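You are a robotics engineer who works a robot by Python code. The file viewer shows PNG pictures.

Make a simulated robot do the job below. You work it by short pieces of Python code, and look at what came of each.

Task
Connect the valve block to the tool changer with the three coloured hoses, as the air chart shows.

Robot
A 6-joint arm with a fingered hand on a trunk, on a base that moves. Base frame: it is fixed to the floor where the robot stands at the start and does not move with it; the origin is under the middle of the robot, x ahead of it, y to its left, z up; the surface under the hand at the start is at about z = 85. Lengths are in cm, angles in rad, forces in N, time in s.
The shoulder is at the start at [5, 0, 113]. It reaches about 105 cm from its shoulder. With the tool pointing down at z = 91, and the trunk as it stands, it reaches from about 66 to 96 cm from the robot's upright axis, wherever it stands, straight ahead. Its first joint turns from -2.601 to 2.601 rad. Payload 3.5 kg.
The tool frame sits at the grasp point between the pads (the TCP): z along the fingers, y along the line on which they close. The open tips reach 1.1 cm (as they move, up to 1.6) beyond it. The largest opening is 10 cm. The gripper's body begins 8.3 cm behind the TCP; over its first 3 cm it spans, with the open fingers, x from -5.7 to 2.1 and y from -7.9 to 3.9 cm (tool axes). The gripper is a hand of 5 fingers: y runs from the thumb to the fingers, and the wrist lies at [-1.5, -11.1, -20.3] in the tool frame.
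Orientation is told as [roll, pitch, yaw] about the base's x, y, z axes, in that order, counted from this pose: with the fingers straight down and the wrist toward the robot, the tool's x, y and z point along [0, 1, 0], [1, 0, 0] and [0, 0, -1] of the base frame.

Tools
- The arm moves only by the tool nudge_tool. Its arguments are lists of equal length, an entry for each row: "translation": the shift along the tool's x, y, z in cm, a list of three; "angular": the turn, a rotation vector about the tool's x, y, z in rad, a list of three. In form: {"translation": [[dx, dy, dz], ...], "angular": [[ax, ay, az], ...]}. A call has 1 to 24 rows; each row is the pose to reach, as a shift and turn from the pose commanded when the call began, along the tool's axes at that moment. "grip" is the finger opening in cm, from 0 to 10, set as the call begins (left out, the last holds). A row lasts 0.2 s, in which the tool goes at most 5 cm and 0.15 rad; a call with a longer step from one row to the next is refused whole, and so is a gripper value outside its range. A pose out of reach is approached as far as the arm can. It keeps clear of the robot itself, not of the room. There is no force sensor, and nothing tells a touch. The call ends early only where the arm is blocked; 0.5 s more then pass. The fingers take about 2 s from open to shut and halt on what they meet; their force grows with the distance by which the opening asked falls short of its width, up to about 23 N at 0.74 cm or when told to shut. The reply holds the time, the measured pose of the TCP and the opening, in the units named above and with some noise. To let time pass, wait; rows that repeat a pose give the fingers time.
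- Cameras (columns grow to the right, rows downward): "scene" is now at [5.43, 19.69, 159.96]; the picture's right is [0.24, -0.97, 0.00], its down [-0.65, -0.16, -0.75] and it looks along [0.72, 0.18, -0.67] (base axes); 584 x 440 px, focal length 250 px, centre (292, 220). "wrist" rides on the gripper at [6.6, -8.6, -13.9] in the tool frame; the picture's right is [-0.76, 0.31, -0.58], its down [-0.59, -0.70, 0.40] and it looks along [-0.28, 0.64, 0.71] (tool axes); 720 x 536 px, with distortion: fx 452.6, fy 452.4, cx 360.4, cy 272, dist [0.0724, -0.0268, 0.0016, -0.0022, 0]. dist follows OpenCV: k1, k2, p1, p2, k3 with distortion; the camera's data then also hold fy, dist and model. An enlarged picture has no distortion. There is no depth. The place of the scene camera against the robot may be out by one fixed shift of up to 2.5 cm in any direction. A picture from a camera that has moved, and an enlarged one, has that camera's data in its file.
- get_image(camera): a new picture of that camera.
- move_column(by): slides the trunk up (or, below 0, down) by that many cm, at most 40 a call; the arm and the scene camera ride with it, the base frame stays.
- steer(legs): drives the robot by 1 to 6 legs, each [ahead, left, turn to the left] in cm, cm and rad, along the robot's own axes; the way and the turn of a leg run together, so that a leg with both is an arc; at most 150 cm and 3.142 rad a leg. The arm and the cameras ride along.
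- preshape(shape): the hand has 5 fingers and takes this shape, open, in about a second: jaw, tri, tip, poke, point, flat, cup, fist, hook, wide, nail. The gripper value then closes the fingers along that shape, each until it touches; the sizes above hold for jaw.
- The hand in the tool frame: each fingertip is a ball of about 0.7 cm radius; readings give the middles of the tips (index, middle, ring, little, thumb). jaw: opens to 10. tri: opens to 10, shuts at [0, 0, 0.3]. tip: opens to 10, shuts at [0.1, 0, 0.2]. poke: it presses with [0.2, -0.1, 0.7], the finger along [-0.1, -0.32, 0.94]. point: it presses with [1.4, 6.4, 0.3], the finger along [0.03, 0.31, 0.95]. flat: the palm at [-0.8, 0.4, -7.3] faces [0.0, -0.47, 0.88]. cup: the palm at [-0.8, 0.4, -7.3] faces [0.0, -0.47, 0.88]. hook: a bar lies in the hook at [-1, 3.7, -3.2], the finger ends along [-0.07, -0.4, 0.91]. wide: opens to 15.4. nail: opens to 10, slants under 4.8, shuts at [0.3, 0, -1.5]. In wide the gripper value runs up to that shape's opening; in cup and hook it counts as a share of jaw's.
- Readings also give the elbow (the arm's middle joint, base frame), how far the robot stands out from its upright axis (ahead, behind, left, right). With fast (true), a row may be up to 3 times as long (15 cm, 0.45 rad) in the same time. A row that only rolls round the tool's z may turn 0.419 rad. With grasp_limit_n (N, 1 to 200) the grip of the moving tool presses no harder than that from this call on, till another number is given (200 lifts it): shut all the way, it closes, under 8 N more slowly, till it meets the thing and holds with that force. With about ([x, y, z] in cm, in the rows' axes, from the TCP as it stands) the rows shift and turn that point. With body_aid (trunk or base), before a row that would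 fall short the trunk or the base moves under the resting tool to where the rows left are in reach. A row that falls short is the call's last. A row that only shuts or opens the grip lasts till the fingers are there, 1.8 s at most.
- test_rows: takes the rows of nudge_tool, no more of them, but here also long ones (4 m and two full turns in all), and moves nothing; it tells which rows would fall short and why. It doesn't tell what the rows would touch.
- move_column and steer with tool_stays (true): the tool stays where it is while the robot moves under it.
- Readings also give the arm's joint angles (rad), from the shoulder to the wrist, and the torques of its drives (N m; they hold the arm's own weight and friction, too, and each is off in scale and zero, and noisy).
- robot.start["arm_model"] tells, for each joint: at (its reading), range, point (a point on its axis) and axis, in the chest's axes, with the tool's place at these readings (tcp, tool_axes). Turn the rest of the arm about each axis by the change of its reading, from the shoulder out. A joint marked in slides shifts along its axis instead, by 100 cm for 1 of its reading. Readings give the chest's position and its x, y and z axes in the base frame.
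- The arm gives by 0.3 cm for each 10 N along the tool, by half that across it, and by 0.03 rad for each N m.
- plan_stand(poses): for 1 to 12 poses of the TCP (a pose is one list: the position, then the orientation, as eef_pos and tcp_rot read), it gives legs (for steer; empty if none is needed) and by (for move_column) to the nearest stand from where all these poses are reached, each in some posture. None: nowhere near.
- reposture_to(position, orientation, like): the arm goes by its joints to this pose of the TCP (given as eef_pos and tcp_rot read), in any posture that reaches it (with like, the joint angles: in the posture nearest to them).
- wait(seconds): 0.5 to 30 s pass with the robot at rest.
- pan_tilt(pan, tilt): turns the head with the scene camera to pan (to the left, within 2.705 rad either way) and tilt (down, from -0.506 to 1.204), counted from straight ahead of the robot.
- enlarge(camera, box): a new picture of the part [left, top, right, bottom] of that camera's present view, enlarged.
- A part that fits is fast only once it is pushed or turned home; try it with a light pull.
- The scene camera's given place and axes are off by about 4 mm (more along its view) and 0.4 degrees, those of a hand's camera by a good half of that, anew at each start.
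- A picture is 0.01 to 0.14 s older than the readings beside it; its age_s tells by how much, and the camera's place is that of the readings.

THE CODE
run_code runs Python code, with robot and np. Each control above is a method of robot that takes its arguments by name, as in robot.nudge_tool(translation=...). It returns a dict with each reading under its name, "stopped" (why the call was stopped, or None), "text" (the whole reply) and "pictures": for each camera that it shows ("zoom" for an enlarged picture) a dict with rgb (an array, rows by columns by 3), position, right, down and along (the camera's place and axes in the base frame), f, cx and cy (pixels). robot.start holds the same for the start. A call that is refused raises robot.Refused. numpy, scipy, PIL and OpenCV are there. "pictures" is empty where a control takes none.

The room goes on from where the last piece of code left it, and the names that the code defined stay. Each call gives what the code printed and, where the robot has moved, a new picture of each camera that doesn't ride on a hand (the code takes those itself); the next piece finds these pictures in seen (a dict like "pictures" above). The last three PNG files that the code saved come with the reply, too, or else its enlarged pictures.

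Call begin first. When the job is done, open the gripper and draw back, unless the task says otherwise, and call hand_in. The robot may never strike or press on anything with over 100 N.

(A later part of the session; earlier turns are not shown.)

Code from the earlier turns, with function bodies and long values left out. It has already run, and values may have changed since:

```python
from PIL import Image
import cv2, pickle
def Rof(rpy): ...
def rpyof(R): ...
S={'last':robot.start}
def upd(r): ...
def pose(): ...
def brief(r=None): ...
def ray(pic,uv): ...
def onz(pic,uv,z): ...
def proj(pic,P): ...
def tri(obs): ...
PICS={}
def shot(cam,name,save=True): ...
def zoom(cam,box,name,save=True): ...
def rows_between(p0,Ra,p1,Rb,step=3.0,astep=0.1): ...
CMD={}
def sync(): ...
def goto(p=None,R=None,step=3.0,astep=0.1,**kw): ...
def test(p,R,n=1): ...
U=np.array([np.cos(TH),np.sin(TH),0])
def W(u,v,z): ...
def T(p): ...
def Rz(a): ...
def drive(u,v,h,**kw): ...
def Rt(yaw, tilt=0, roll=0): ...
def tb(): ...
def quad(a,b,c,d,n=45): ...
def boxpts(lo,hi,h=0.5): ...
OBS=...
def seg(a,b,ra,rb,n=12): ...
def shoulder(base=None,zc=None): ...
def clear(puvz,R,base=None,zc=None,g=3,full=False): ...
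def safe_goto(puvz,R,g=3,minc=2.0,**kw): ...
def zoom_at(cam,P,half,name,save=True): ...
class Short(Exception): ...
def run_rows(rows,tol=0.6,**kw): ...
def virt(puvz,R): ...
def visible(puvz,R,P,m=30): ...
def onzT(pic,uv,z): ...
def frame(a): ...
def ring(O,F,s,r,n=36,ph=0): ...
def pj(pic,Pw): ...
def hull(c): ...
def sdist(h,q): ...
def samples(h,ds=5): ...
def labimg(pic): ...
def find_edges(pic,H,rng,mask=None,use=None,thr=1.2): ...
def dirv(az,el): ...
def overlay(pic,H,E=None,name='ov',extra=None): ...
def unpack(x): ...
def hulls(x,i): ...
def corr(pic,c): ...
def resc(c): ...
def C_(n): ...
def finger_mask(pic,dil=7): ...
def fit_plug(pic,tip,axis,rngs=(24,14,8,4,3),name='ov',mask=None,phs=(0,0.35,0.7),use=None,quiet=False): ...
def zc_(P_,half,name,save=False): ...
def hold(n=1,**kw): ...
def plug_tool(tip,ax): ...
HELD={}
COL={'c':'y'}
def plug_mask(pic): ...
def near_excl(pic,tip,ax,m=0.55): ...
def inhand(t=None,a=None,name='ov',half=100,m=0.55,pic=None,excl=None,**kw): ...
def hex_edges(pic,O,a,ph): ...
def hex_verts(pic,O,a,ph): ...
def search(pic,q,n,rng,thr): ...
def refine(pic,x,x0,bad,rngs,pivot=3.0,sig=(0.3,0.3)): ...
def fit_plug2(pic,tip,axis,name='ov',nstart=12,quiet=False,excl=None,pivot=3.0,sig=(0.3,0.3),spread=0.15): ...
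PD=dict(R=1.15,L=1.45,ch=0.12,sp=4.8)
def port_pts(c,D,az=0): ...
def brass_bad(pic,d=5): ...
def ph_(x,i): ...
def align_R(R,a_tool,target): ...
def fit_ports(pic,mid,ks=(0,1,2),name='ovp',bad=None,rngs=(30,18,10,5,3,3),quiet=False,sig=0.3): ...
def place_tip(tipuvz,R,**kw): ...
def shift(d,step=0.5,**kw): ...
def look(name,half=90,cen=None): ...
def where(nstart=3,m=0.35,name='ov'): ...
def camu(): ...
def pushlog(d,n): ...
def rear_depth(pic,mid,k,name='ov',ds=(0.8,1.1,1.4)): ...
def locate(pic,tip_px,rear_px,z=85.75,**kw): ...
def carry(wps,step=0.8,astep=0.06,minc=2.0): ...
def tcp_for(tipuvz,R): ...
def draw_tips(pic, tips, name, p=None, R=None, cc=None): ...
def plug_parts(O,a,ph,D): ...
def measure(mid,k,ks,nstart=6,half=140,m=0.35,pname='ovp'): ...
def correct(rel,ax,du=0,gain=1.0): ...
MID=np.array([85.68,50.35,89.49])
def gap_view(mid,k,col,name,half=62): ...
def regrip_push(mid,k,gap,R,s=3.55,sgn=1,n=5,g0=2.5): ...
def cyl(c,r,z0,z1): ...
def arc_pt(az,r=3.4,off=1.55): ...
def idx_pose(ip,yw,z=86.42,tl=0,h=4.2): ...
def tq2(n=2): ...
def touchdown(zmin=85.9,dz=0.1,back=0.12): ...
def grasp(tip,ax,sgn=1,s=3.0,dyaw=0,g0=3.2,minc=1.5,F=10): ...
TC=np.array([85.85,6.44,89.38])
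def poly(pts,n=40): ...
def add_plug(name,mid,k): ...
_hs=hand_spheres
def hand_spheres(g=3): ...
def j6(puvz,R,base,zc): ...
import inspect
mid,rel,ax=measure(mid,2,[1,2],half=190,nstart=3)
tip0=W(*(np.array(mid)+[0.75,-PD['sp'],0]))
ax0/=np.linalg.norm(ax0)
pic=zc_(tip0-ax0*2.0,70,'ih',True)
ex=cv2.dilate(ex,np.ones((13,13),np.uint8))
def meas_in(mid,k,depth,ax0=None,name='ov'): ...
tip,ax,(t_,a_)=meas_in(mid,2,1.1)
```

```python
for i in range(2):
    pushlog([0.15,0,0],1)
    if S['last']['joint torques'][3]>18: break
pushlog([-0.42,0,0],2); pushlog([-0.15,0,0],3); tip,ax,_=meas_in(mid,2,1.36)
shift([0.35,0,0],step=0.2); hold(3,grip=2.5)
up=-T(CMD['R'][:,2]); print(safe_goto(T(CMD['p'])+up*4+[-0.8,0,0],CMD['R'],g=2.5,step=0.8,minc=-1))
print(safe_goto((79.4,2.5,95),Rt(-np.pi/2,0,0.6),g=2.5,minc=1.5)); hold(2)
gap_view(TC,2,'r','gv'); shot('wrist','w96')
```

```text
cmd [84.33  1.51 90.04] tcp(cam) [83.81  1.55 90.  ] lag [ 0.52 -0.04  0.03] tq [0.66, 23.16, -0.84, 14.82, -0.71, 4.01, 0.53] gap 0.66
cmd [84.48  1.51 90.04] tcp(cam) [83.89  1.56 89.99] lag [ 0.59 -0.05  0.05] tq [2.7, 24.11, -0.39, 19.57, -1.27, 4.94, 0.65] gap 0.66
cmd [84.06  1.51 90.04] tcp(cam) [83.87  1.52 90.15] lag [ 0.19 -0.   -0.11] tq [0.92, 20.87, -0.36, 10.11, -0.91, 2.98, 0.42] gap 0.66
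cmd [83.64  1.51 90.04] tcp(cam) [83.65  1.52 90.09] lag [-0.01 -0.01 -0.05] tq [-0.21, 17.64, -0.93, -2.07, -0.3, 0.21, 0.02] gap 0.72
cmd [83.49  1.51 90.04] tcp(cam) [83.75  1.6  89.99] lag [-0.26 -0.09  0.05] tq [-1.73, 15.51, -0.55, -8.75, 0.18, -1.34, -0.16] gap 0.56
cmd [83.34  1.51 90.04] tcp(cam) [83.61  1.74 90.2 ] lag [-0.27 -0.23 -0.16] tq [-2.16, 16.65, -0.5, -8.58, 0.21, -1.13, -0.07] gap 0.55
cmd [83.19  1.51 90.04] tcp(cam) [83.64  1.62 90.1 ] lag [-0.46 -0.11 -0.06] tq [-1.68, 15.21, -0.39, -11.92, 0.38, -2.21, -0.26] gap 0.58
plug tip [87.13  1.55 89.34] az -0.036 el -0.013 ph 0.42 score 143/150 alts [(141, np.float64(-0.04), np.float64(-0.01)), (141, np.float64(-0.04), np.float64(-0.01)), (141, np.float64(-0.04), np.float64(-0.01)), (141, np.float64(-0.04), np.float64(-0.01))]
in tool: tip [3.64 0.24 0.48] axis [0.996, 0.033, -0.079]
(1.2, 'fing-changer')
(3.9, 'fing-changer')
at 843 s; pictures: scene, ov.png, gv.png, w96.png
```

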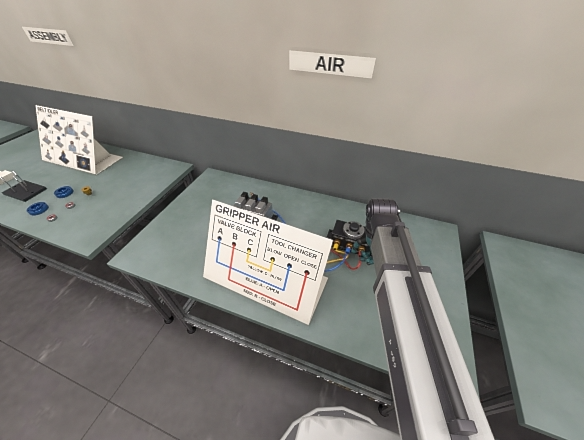

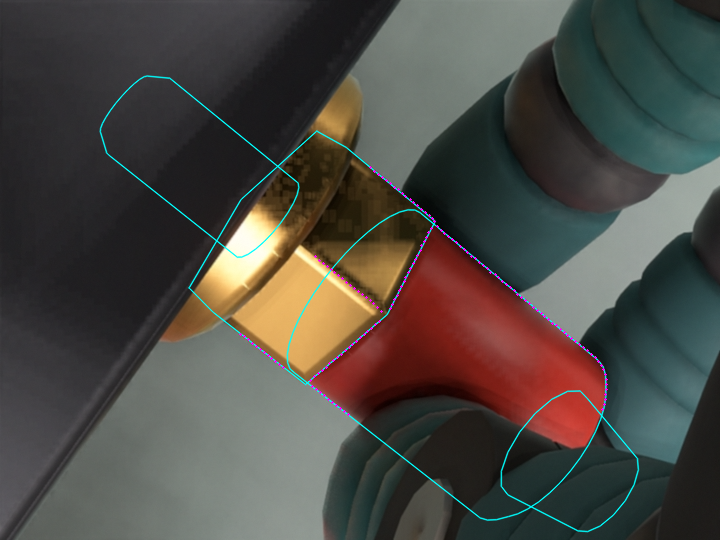

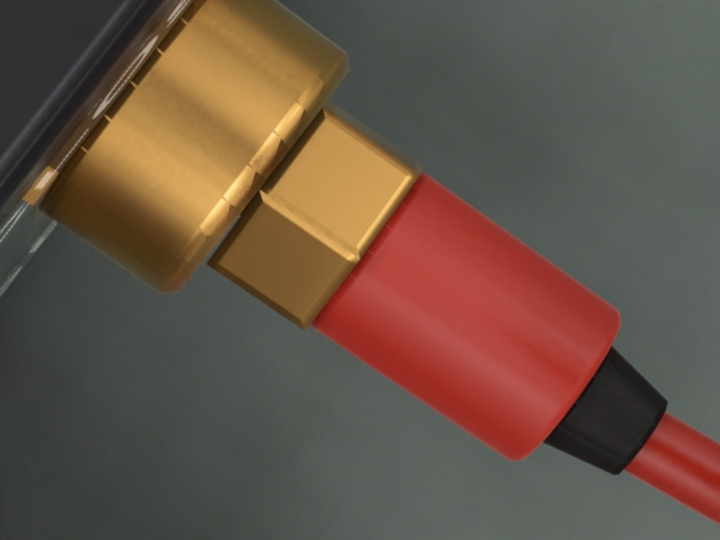

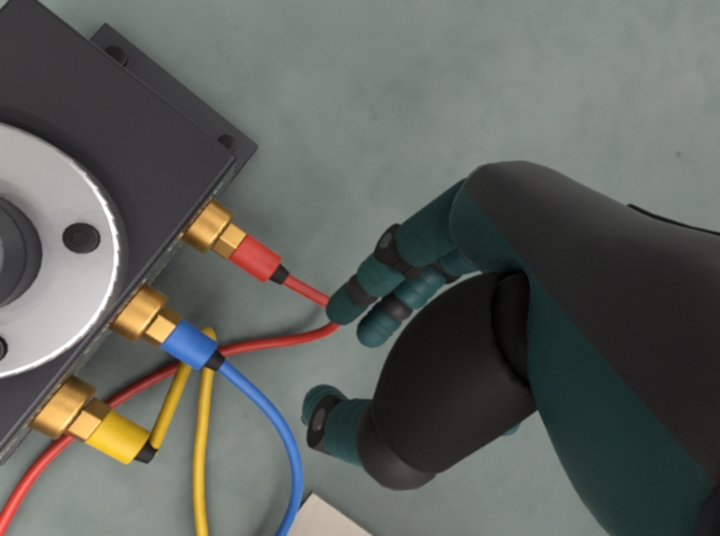

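```python
add_plug('plugR2',TC,2)
zc_(W(82.5,8.5,87),130,'yk',True)
print(safe_goto((82,3,103),Rt(-np.pi/2,0,0.5),g=2.5,minc=2))
for p_,R_ in [((84,20,104),Rt(-np.pi/2,0,0.6)),((84,25,106),Rt(-np.pi/2,0,0.7))]:
    print(clear(p_,R_),j6(p_,R_,None,None))
print(safe_goto((84,22,106),Rt(-np.pi/2,0,0.7),g=2.5,minc=3)); hold(2); shot('wrist','w97')
```

```text
(5.5, 'fing-plugR2')
L=69.5 boom-chart 8.5 palm-chart 9.1 fing-changer 9.8 wrist-chart 11.9 1.685
L=71.0 palm-chart 8.6 boom-chart 9.7 thumb-chart 12.5 wrist-chart 12.7 1.657
(8.0, 'fing-changer')
at 847 s; pictures: scene, yk.png, w97.png
```

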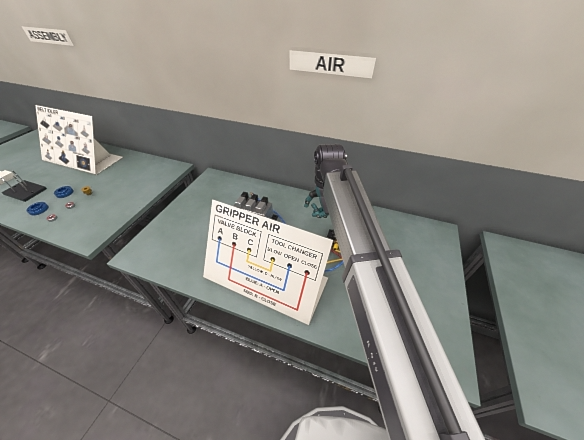

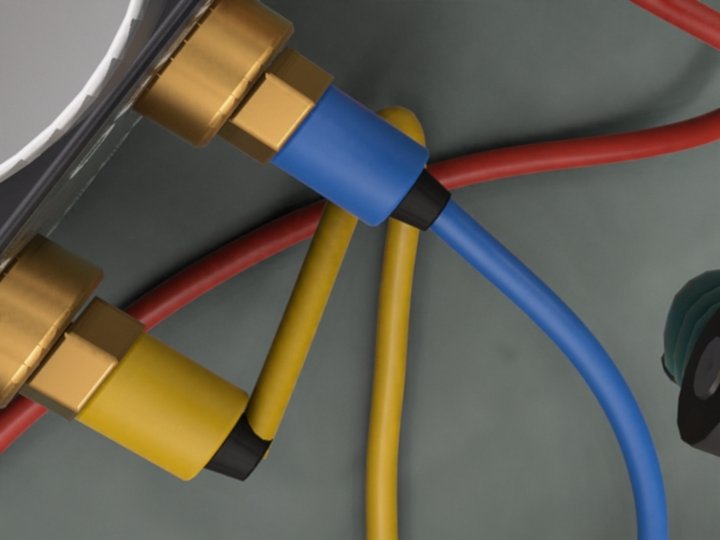

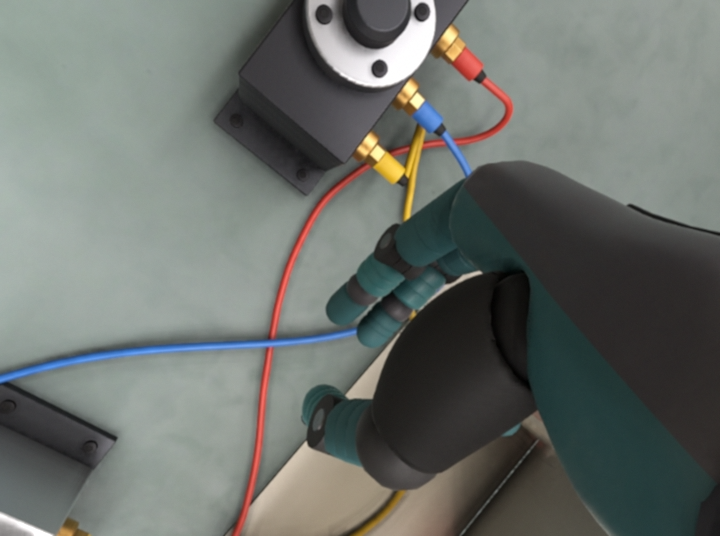

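```python
p_,R_=(91,27,105),Rt(-2.3,0,0.5)
print(clear(p_,R_),j6(p_,R_,None,None))
p_,R_=(90,30,106),Rt(-2.0,0,0.55)
print(clear(p_,R_),j6(p_,R_,None,None))
p_,R_=(86,17,106),Rt(0.3,0,0.3)
print(clear(p_,R_),j6(p_,R_,None,None))
p_,R_=(84,16,104),Rt(0.0,0,0.45)
print(clear(p_,R_),j6(p_,R_,None,None))
o=OBS['chart']; 
for z0 in (84,85,86,88,92,100,110):
    s=o[(o[:,2]>=z0)&(o[:,2]<z0+1)]
    if len(s): print(z0,s.min(0),s.max(0))
pic=C_('w97')
for px in [(355,533),(385,512),(402,492),(412,316),(408,215),(413,170)]: print(px,T(onz(pic,px,85.5)))
```

```text
L=81.1 boom-chart 8.7 palm-chart 12.7 fing-changer 14.5 fing-chart 16.5 1.803
L=80.6 boom-chart 9.5 palm-chart 12.1 thumb-valve 15.7 fing-chart 16.3 1.758
L=67.7 boom-chart 10.2 fing-changer 11.5 thumb-chart 11.9 cam-chart 13.0 1.349
L=68.3 boom-chart 8.9 fing-changer 9.0 thumb-chart 10.8 palm-changer 11.1 1.491
84 [54.1 10.  84.5] [75.7  53.5  84.99]
85 [54.53 10.5  85.29] [73.75 53.49 85.97]
86 [54.96 10.5  86.07] [73.5  53.49 86.94]
88 [56.03 10.5  88.03] [73.   53.47 88.9 ]
92 [58.39 10.5  92.32] [72.   53.44 92.81]
100 [ 62.68  10.5  100.14] [ 70.    53.38 101.  ]
110 [ 68.04  10.5  110.03] [ 71.65  53.31 110.81]
(355, 533) [65.33 37.79 85.5 ]
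(385, 512) [64.05 34.84 85.5 ]
(402, 492) [63.82 32.51 85.5 ]
(412, 316) [73.52 19.04 85.5 ]
(408, 215) [79.46 12.37 85.5 ]
(413, 170) [81.5   9.18 85.5 ]
at 847 s; pictures: none, as the robot has not moved
```

```python
p_,R_=(87,26,104),Rt(-2.45,0,0.45)
print(clear(p_,R_),j6(p_,R_,None,None),test(W(*p_),R_))
print(safe_goto(p_,R_,g=2.5,minc=3)); hold(2); tb(); shot('wrist','w98')
```

```text
L=78.5 boom-chart 8.2 palm-chart 8.9 fing-chart 12.3 fing-changer 13.3 1.848 every row is in reach
fingertips at the last pose, as now bent (base frame): [[81.8, 36.7, 102.8], [80.5, 37.9, 102.8], [80.3, 39.9, 108.4], [79.3, 40.2, 109.1], [83.6, 40.0, 104.8]]
(8.1, 'palm-chart')
t 849.9 uvz [ 87.15  25.85 103.99] rot [-0.01  0.45 -2.43] gap 2.77 q [-0.576, 1.656, 0.0, 0.304, -0.019, -1.854, 3.007] stopped None
at 850 s; pictures: scene, w98.png
```

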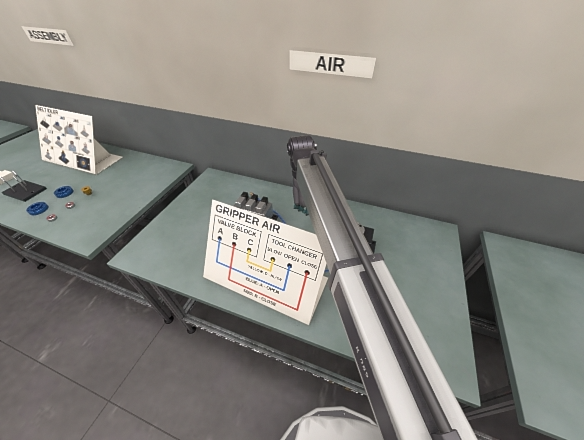

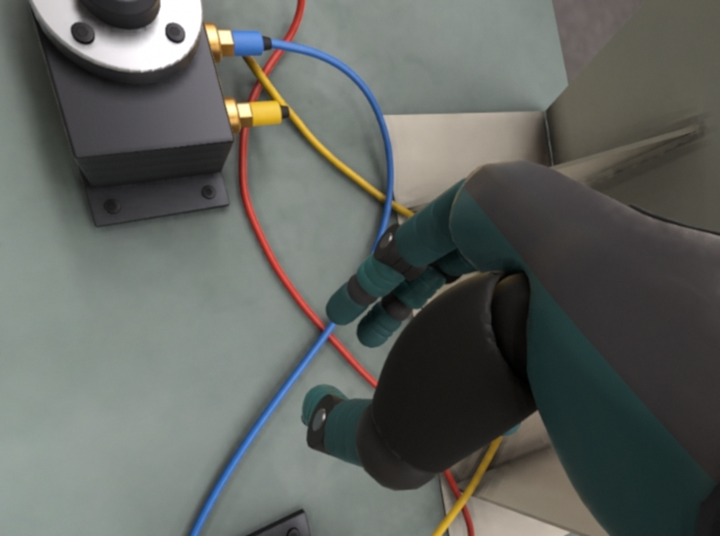

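```python
ks=[k for k in PICS if k[0]=='w' and k[1:].isdigit()]; print(ks)
sel=[k for k in ks if 56<=int(k[1:])<=79]
def montage(sel,name,cols=4,sc=0.5):
    ims=[]
    for k in sel:
        im=cv2.resize(PICS[k]['rgb'],None,fx=sc,fy=sc,interpolation=cv2.INTER_AREA); cv2.putText(im,k,(5,20),0,0.7,(255,255,255),2); ims.append(im)
    while len(ims)%cols: ims.append(np.zeros_like(ims[0]))
    Image.fromarray(np.vstack([np.hstack(ims[i:i+cols]) for i in range(0,len(ims),cols)])).save(name+'.png')
montage(sel[:12],'m1'); montage(sel[12:],'m2')
```

```text
['w0', 'w1', 'w2', 'w3', 'w4', 'w5', 'w6', 'w7', 'w8', 'w9', 'w10', 'w11', 'w12', 'w13', 'w14', 'w15', 'w16', 'w17', 'w18', 'w19', 'w20', 'w21', 'w22', 'w23', 'w24', 'w25', 'w26', 'w27', 'w28', 'w29', 'w30', 'w31', 'w32', 'w33', 'w34', 'w35', 'w36', 'w37', 'w38', 'w39', 'w40', 'w41', 'w42', 'w43', 'w44', 'w45', 'w46', 'w47', 'w48', 'w49', 'w50', 'w51', 'w52', 'w53', 'w54', 'w55', 'w56', 'w57', 'w58', 'w59', 'w60', 'w61', 'w62', 'w63', 'w64', 'w65', 'w66', 'w67', 'w68', 'w69', 'w70', 'w71', 'w72', 'w73', 'w74', 'w75', 'w76', 'w77', 'w78', 'w79', 'w80', 'w81', 'w82', 'w83', 'w84', 'w85', 'w86', 'w87', 'w88', 'w89', 'w90', 'w91', 'w92', 'w93', 'w94', 'w95', 'w96', 'w97', 'w98']
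at 850 s; pictures: m1.png, m2.png
```

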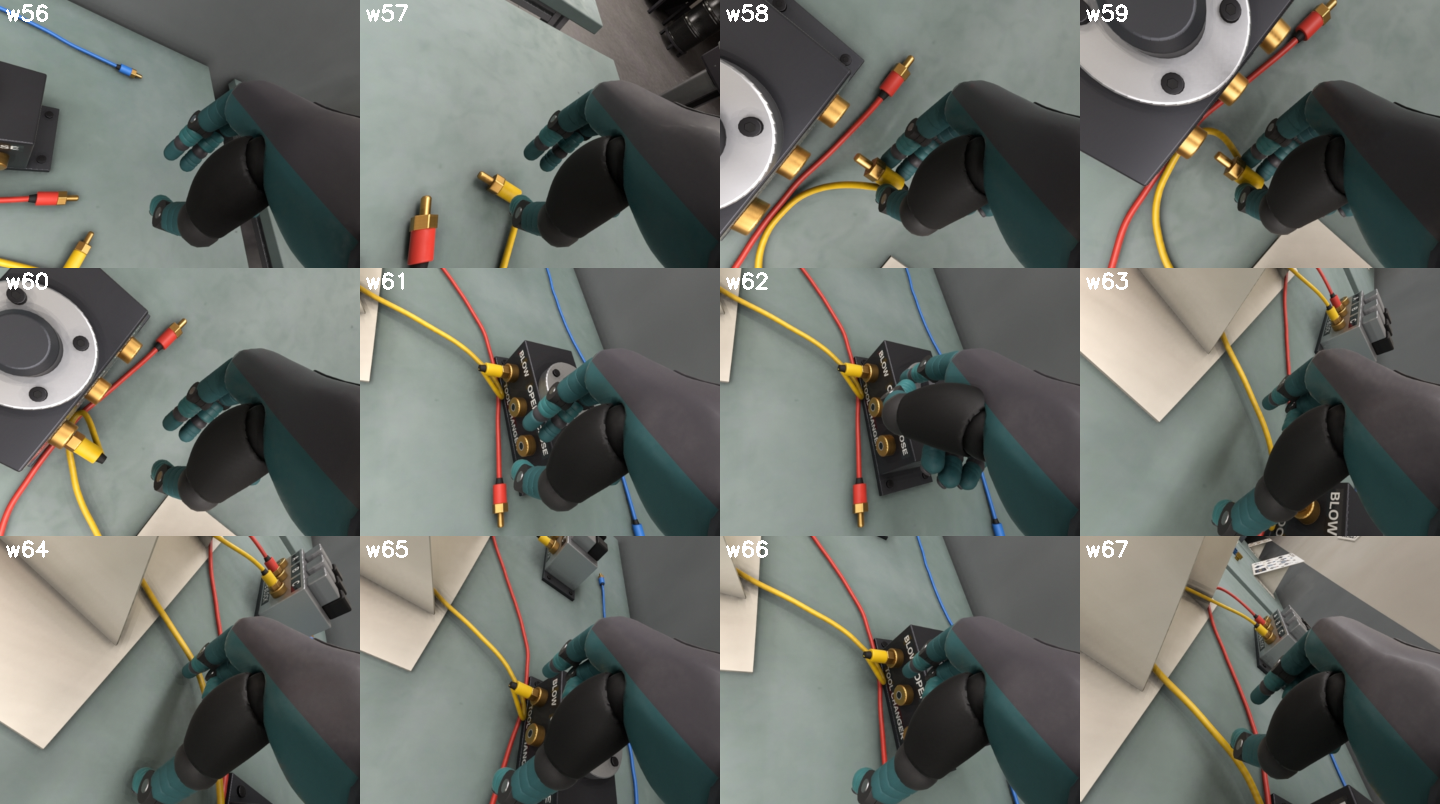

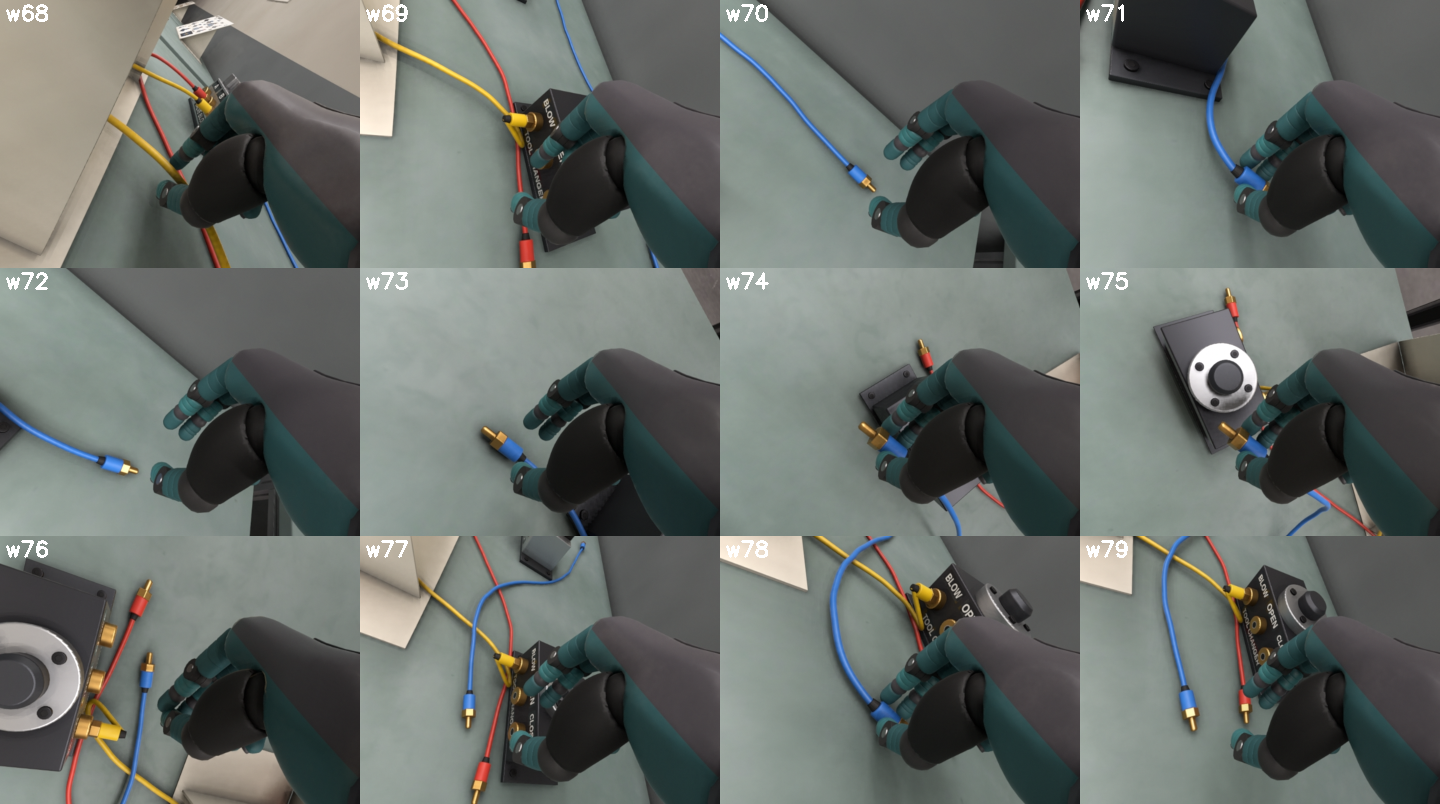

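```python
montage(['w%d'%i for i in range(46,58)],'m1'); montage(['w%d'%i for i in range(0,12)],'m2')
```

```text
at 850 s; pictures: m1.png, m2.png
```

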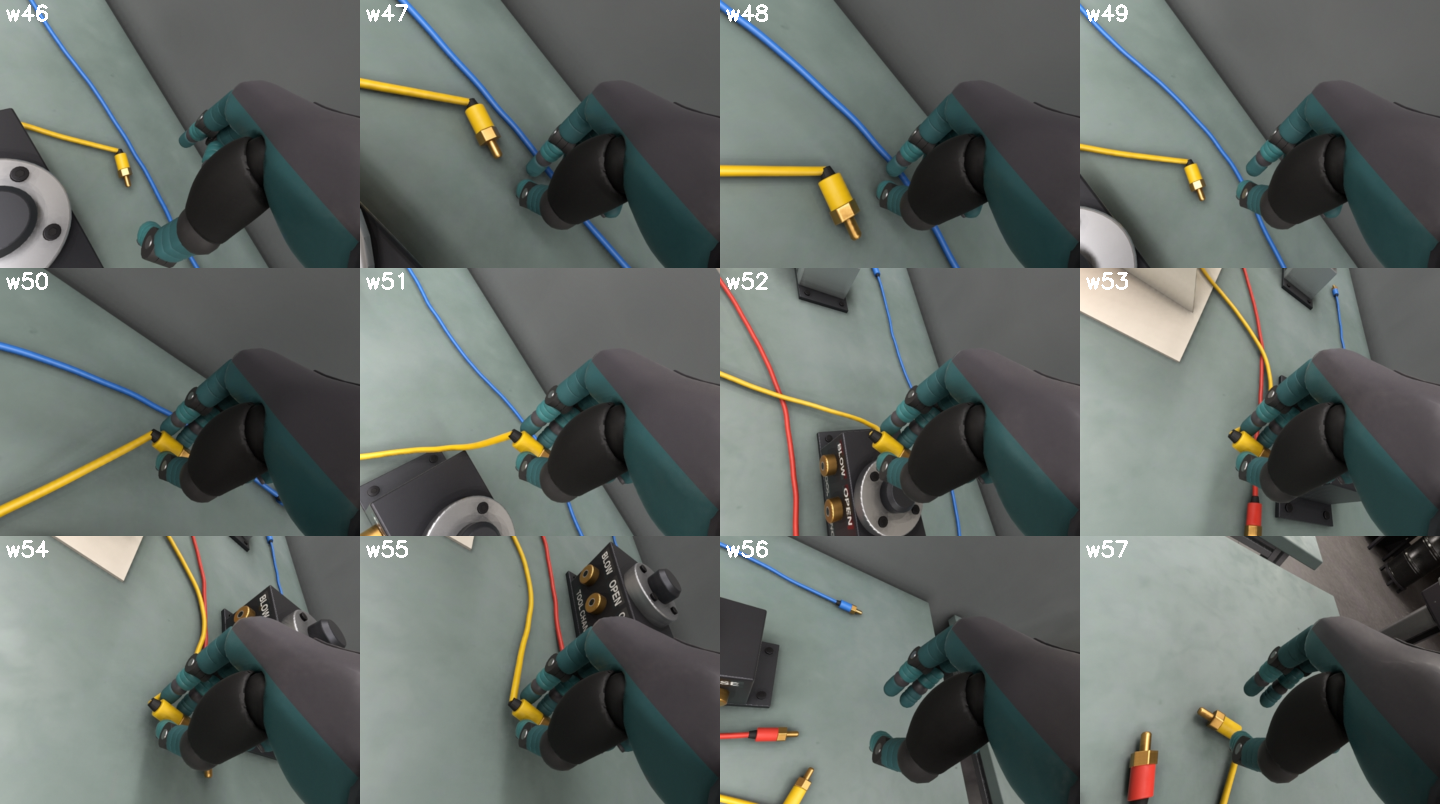

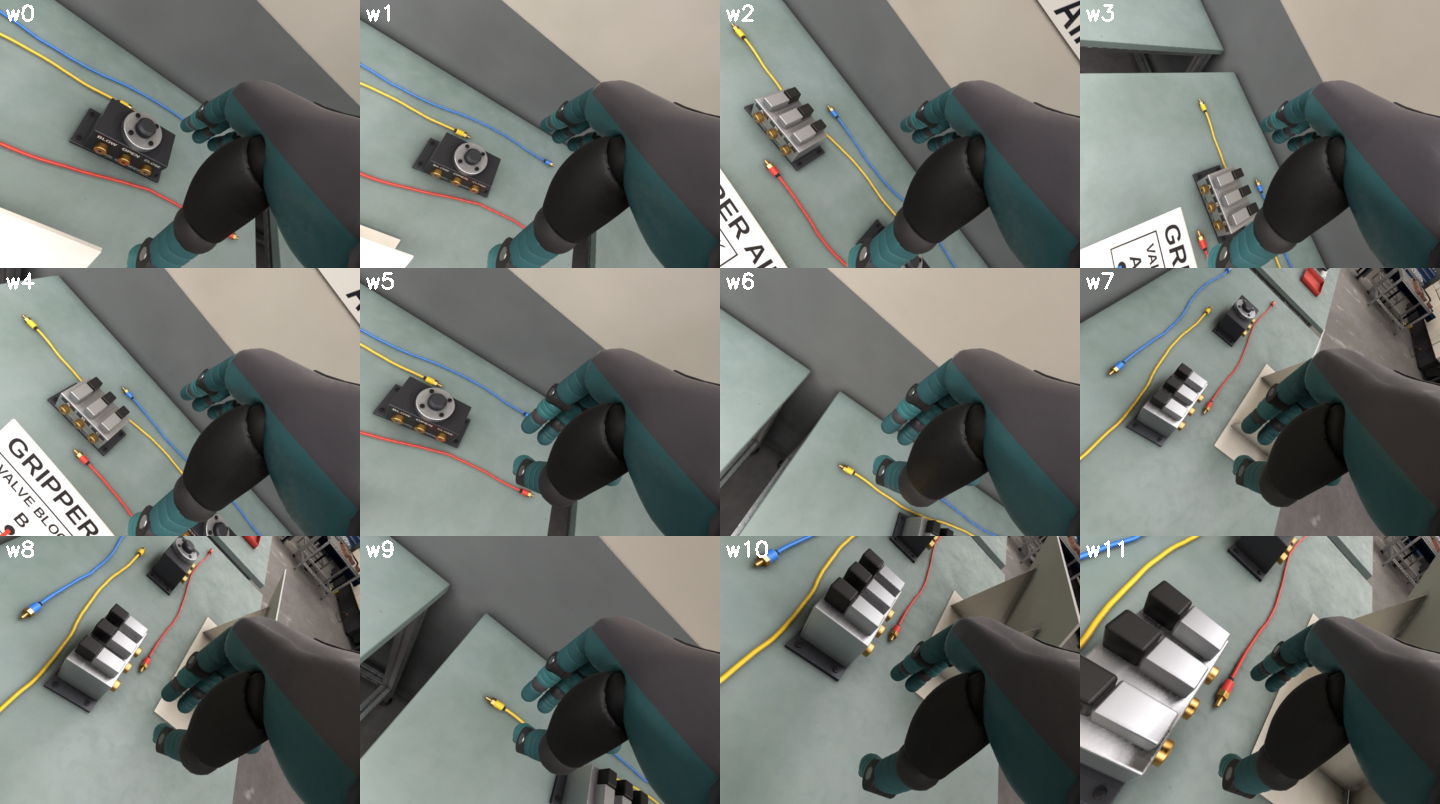

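```python
print(safe_goto((84,18,110),Rt(-1.6,0,0.45),g=2.5,minc=3,astep=0.14))
print(safe_goto((86,18,116),Rt(-0.7,0,0.25),g=2.5,minc=3,astep=0.14))
print(safe_goto((86,18,124),Rt(0.2,0,0.1),g=2.5,minc=3,astep=0.14)); hold(1); shot('wrist','w99'); tb()
print(safe_goto((86,-10,125),Rt(0.0,0,0.1),g=2.5,minc=3)); tb()
print(clear((86,35,125),Rt(0,0,0.1),(16,30,0),120.6))
```

```text
(8.4, 'palm-chart')
(10.2, 'palm-chart')
(15.1, 'thumb-chart')
t 855.5 uvz [ 85.94  18.1  123.94] rot [-0.   0.1  0.2] gap 2.77 q [-0.492, 1.944, 0.0, 0.197, -0.155, -1.419, 0.279] stopped None
(18.5, 'thumb-chart')
t 858.1 uvz [ 86.    -9.94 125.08] rot [0.  0.1 0. ] gap 2.77 q [-0.065, 2.007, 0.0, 0.127, -0.035, -1.461, 0.065] stopped None
L=61.6 thumb-chart 17.9 fing-chart 20.8 palm-chart 21.5 boom-chart 23.4
at 858 s; pictures: scene, w99.png
```

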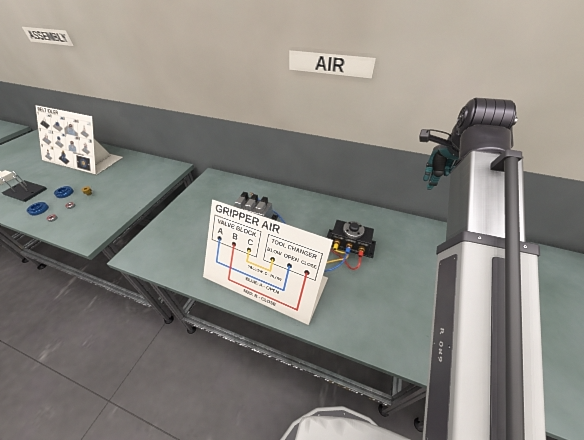

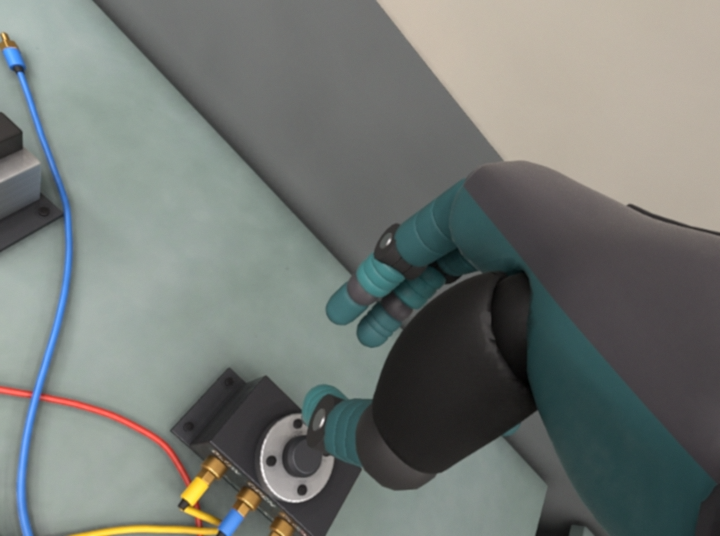

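```python
pic=C_('w99'); print(T(onz(pic,(4,33),85.75)),T(onz(pic,(21,73),85.75)),T(onz(pic,(68,215),85.3)))
o=OBS['valve']; print(o.min(0),o.max(0))
for z0 in (85,86,88,92,94,96):
    s=o[(o[:,2]>=z0)&(o[:,2]<z0+1)]
    if len(s): print(z0,s.min(0),s.max(0))
drive(15,82,0); tb(); upd(robot.pan_tilt(pan=-0.1,tilt=0.8)); print(S['last']['chest position'])
```

```text
[106.05  60.39  85.75] [104.    55.75  85.75] [96.15 40.55 85.3 ]
[85.7 40.5 84.5] [96.  60.2 95.8]
85 [86.8  40.5  85.17] [96.   60.2  85.96]
86 [87.   42.8  86.45] [96.   58.   86.94]
88 [85.7 42.8 88.3] [96.   58.   88.89]
92 [87.   42.8  92.31] [96.  58.  92.8]
94 [87.6  44.   94.09] [96.   56.8  94.94]
base uv [15.84 82.4 ] h -0.005 stopped None
t 863.9 uvz [ 84.43  87.66 125.06] rot [ 0.    0.1  -0.01] gap 2.77 q [-0.065, 2.007, 0.0, 0.127, -0.037, -1.461, 0.065] stopped None
[2.99, 84.05, 120.58]
at 865 s; pictures: scene
```

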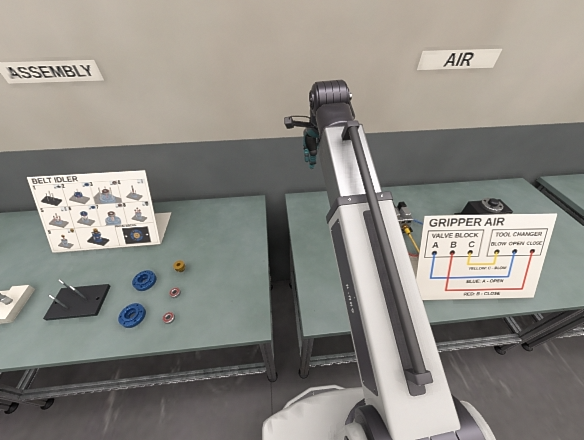

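```python
add_plug('plugVB',MID,1); add_plug('plugVC',MID,2)
COL['c']='b'
for zc in (120.6,115,109):
    print(zc,clear((104.8,57.6,86.2),Rt(-0.42),None,zc,g=3.2),j6((104.8,57.6,86.2),Rt(-0.42),None,zc))
print(test(W(104.8,57.6,86.2),Rt(-0.42)))
print(safe_goto((100,70,112),Rt(-0.3),g=3,minc=3))
print(safe_goto((104.5,57.5,97),Rt(-0.42),g=3.2,grip=3.2,minc=3)); hold(2); tb(); shot('wrist','w100')
```

```text
120.6 L=77.6 palm-valve 1.3 wrist-valve 2.3 thumb-valve 2.4 palm-table 4.5 0.75
115 L=76.7 palm-valve 1.3 wrist-valve 2.3 thumb-valve 2.4 palm-table 4.5 0.822
109 L=76.3 palm-valve 1.3 wrist-valve 2.3 thumb-valve 2.4 palm-table 4.5 0.9
every row is in reach
fingertips at the last pose, as now bent (base frame): [[97.3, 72.6, 85.7], [96.9, 70.9, 85.7], [92.9, 70.5, 90.1], [92.8, 69.6, 91.0], [93.2, 72.9, 85.9]]
(19.8, 'fing-valve')
(5.4, 'thumb-valve')
t 870.1 uvz [104.55  57.41  96.85] rot [ 0.    0.01 -0.42] gap 3.28 q [0.29, 1.527, 0.0, 0.286, -0.098, -0.892, 0.166] stopped None
at 870 s; pictures: scene, w100.png
```

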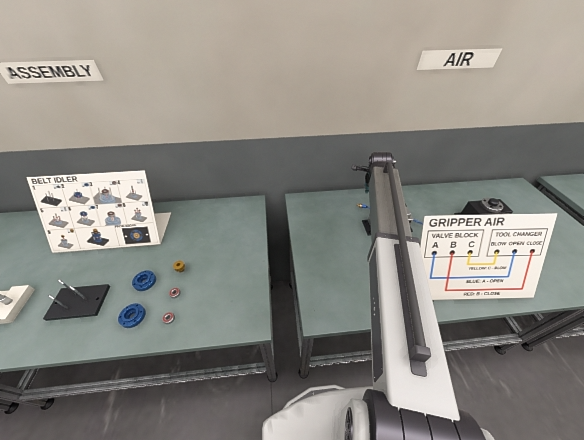

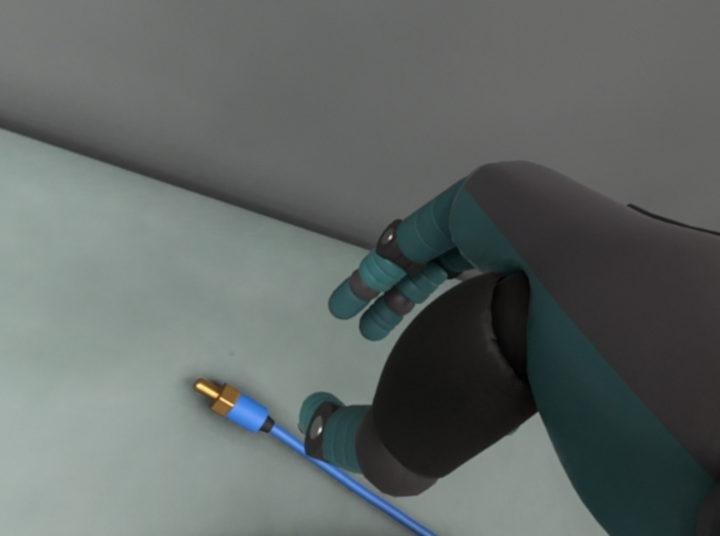

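```python
pic=C_('w100'); t0=onz(pic,(195,382),85.75); r0=onz(pic,(272,428),85.75); a0=(t0-r0)/np.linalg.norm(t0-r0); print(T(t0),T(a0))
pz=zc_(t0-a0*1.8,70,'zb'); btip,bax=fit_plug2(pz,t0,a0,excl=near_excl(pz,t0,a0,0.7),nstart=3)
az=np.arctan2(T(bax)[1],T(bax)[0]); g=T(btip-bax*3.05)
for dy in (-0.1,0,0.1):
  for roll in (0,0.05):
    print(dy,roll,clear((g[0],g[1],86.1),Rt(az-np.pi/2+dy,0,roll),g=3.0))
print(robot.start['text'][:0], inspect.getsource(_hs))
```

```text
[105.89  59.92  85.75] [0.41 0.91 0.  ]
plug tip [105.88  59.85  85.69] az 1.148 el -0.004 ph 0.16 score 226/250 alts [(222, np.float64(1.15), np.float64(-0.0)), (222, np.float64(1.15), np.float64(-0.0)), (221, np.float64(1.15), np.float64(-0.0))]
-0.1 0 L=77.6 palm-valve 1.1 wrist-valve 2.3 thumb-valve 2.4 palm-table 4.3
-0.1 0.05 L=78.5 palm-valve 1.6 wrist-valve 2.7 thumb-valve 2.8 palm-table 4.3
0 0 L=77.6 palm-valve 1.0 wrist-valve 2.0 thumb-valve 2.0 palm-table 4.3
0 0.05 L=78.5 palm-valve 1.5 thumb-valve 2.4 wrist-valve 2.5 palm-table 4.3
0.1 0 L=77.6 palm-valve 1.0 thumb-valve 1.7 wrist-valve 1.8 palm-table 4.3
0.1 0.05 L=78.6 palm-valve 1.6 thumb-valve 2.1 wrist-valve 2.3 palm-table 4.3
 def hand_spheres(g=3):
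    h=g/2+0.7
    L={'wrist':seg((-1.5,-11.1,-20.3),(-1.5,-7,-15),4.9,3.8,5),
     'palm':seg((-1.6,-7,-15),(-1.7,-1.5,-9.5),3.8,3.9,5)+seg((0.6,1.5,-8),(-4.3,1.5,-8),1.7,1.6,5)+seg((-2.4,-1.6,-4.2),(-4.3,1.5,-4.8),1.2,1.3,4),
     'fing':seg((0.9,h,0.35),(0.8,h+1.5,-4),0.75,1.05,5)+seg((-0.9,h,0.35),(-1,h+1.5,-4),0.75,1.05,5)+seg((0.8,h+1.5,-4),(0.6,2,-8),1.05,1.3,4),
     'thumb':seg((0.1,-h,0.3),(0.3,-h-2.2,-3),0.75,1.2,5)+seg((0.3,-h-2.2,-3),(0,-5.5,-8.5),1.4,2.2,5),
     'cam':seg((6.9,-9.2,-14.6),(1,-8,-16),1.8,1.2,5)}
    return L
at 870 s; pictures: ov.png
```

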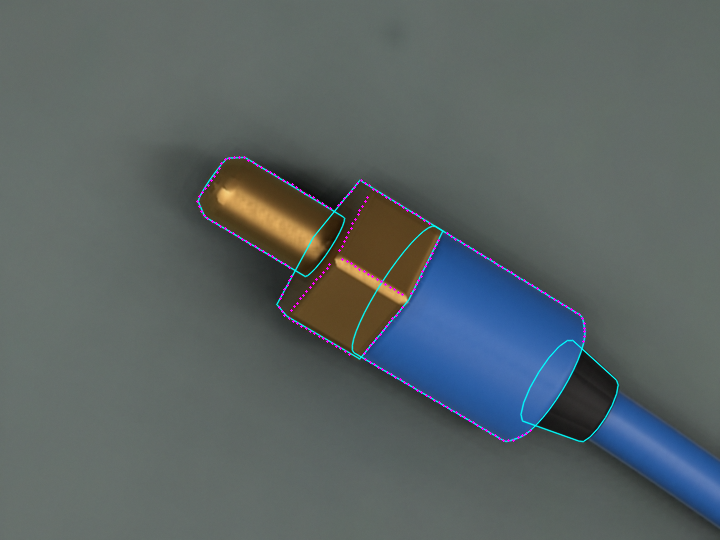

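```python
g=T(btip-bax*2.97); yw=az-np.pi/2+0.08; R=Rt(yw,0,0.015)
print(safe_goto((g[0]+0.3,g[1],90),Rt(yw,0,0.06),g=3.0,step=1.2,minc=1.0,grip=3.0)); hold(1)
pz=zc_(btip-bax*1.8,80,'zb'); btip,bax=fit_plug2(pz,btip,bax,excl=near_excl(pz,btip,bax,0.5),nstart=3)
g=T(btip-bax*2.97)
for z in (88.5,87.5,86.65):
    print(safe_goto((g[0],g[1],z),R,g=3.0,step=0.5,minc=0.8),T(pose()[0]),S['last']['joint torques'])
hold(3,grip=1.9); touchdown(back=0.13); tb(); shot('wrist','w101')
```

```text
(3.2, 'thumb-valve')
plug tip [105.82  59.95  85.76] az 1.144 el -0.008 ph 0.14 score 237/248 alts [(232, np.float64(1.14), np.float64(-0.01)), (232, np.float64(1.14), np.float64(-0.01)), (232, np.float64(1.14), np.float64(-0.01))]
(2.2, 'thumb-valve') [104.58  57.4   88.35] [-0.37, 22.33, -0.65, -4.57, -0.14, 0.76, 0.04]
(2.0, 'palm-valve') [104.52  57.35  87.42] [-0.4, 21.33, -0.61, -4.74, -0.12, 0.78, 0.04]
(1.4, 'palm-valve') [104.49  57.29  86.47] [0.24, 22.26, -0.59, -5.34, 0.01, 0.77, 0.01]
[(np.float64(86.55), np.float64(86.4), np.float64(-0.2)), (np.float64(86.45), np.float64(86.44), np.float64(-0.3)), (np.float64(86.35), np.float64(86.32), np.float64(-0.2)), (np.float64(86.25), np.float64(86.29), np.float64(-1.6)), (np.float64(86.15), np.float64(86.25), np.float64(-3.2))]
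t 880.0 uvz [104.47  57.43  86.3 ] rot [ 0.    0.02 -0.34] gap 1.71 q [0.304, 1.393, 0.0, 0.304, -0.028, -0.768, 0.051] stopped None
at 880 s; pictures: scene, ov.png, w101.png
```

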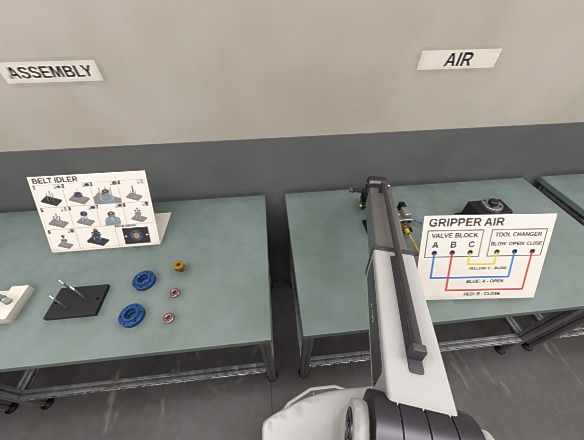

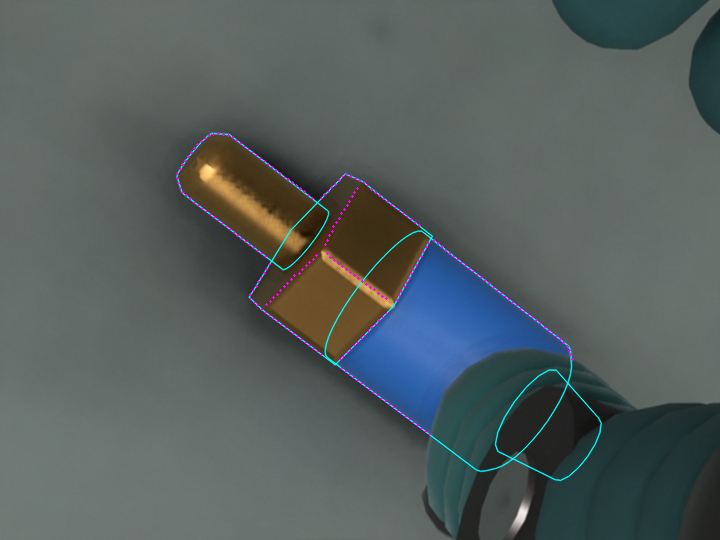

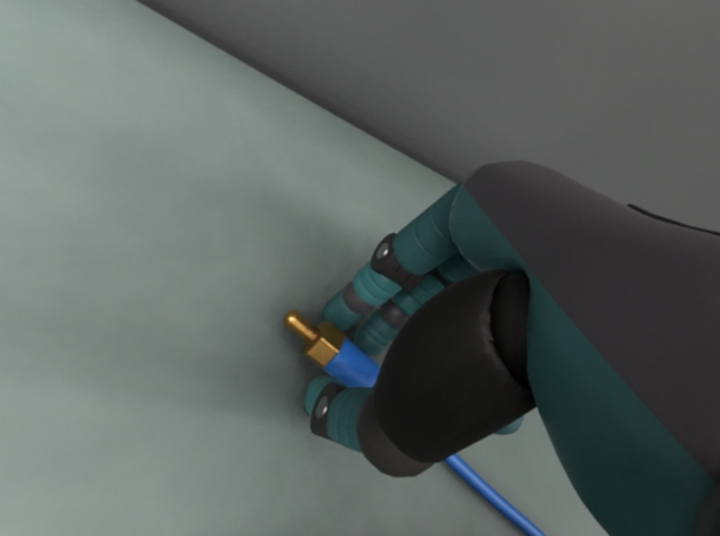

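```python
HELD['t']=np.array([2.8,0.25,0.5]); HELD['a']=np.array([1,0.08,0.]); tip,ax=inhand(nstart=3); print(camu())
ds=3.0-HELD['t'][0]
if ds>0.1:
    shift(T(-CMD['R'][:,0]*ds)+[0,0,0.1],step=0.2); shift([0,0,-0.1]); hold(1)
hold(grip=0,grasp_limit_n=11); r=hold(4); tb(); print(r['fingertips']); inhand(nstart=3)
```

```text
plug tip [105.8   59.85  85.75] az 1.151 el 0.000 ph 0.13 score 226/240 alts [(220, np.float64(1.15), np.float64(0.0)), (220, np.float64(1.15), np.float64(0.0)), (161, np.float64(1.16), np.float64(0.02))]
in tool: tip [2.73 0.45 0.55] axis [0.997, 0.079, -0.0]
[104.5   57.5   86.33]
t 883.6 uvz [104.49  57.06  86.15] rot [ 0.    0.02 -0.34] gap 1.16 q [0.307, 1.393, 0.0, 0.304, -0.024, -0.768, 0.044] stopped None
[[0.79, 1.2, 0.2], [-0.91, 1.1, 0.29], [-2.32, -1.95, -5.33], [-3.25, -1.74, -6.19], [-0.02, -1.36, 0.22]]
plug tip [105.61  59.95  85.92] az 1.160 el 0.054 ph 0.17 score 225/240 alts [(221, np.float64(1.16), np.float64(0.05)), (160, np.float64(1.17), np.float64(0.06)), (160, np.float64(1.17), np.float64(0.06))]
in tool: tip [3.09 0.09 0.23] axis [0.996, 0.069, -0.053]
at 884 s; pictures: scene, ov.png
```

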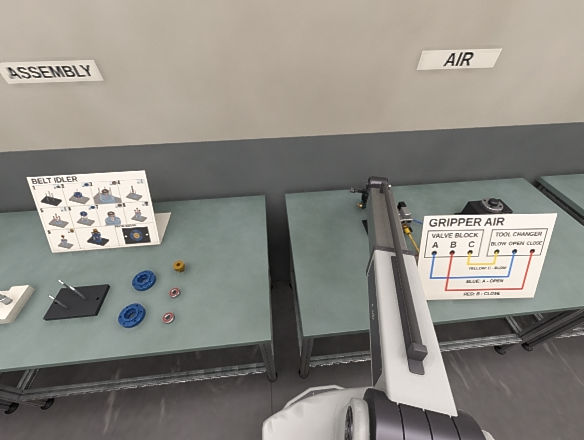

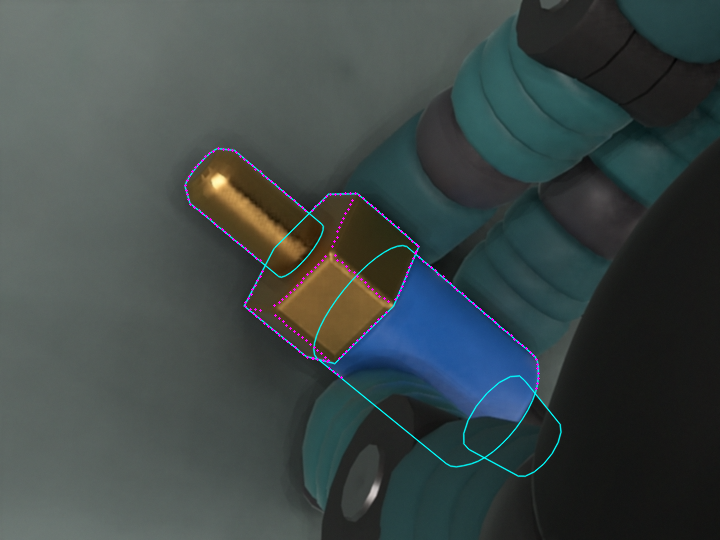

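```python
carry([((104.5,57.0,87.2),Rt(yw,0,0.015))],step=0.3,minc=0.8); hold(1); inhand(nstart=3,name='ov1')
carry([((104.5,55.5,89.5),Rt(yw,0,0.05))],step=0.5,minc=0.8); hold(2); inhand(nstart=3,name='ov2'); shot('wrist','w102')
```

```text
(1.3, 'palm-valve') [104.51  57.03  87.1 ] gap 1.16 tipdist 2.51 [[0.79, 1.2, 0.2], [-0.91, 1.1, 0.29], [-0.02, -1.36, 0.22]]
plug tip [105.72  59.93  86.89] az 1.158 el 0.059 ph 0.17 score 219/235 alts [(214, np.float64(1.16), np.float64(0.06)), (214, np.float64(1.16), np.float64(0.06)), (160, np.float64(1.16), np.float64(0.07))]
in tool: tip [3.13 0.2  0.2 ] axis [0.996, 0.071, -0.059]
(1.7, 'thumb-valve') [104.6   55.41  89.39] gap 1.16 tipdist 2.51 [[0.79, 1.2, 0.2], [-0.91, 1.1, 0.29], [-0.02, -1.36, 0.22]]
plug tip [105.76  58.36  89.13] az 1.156 el 0.055 ph 0.18 score 218/239 alts [(214, np.float64(1.16), np.float64(0.05)), (214, np.float64(1.16), np.float64(0.05)), (152, np.float64(1.16), np.float64(0.06))]
in tool: tip [3.17 0.12 0.2 ] axis [0.996, 0.07, -0.06]
at 887 s; pictures: scene, ov1.png, ov2.png, w102.png
```

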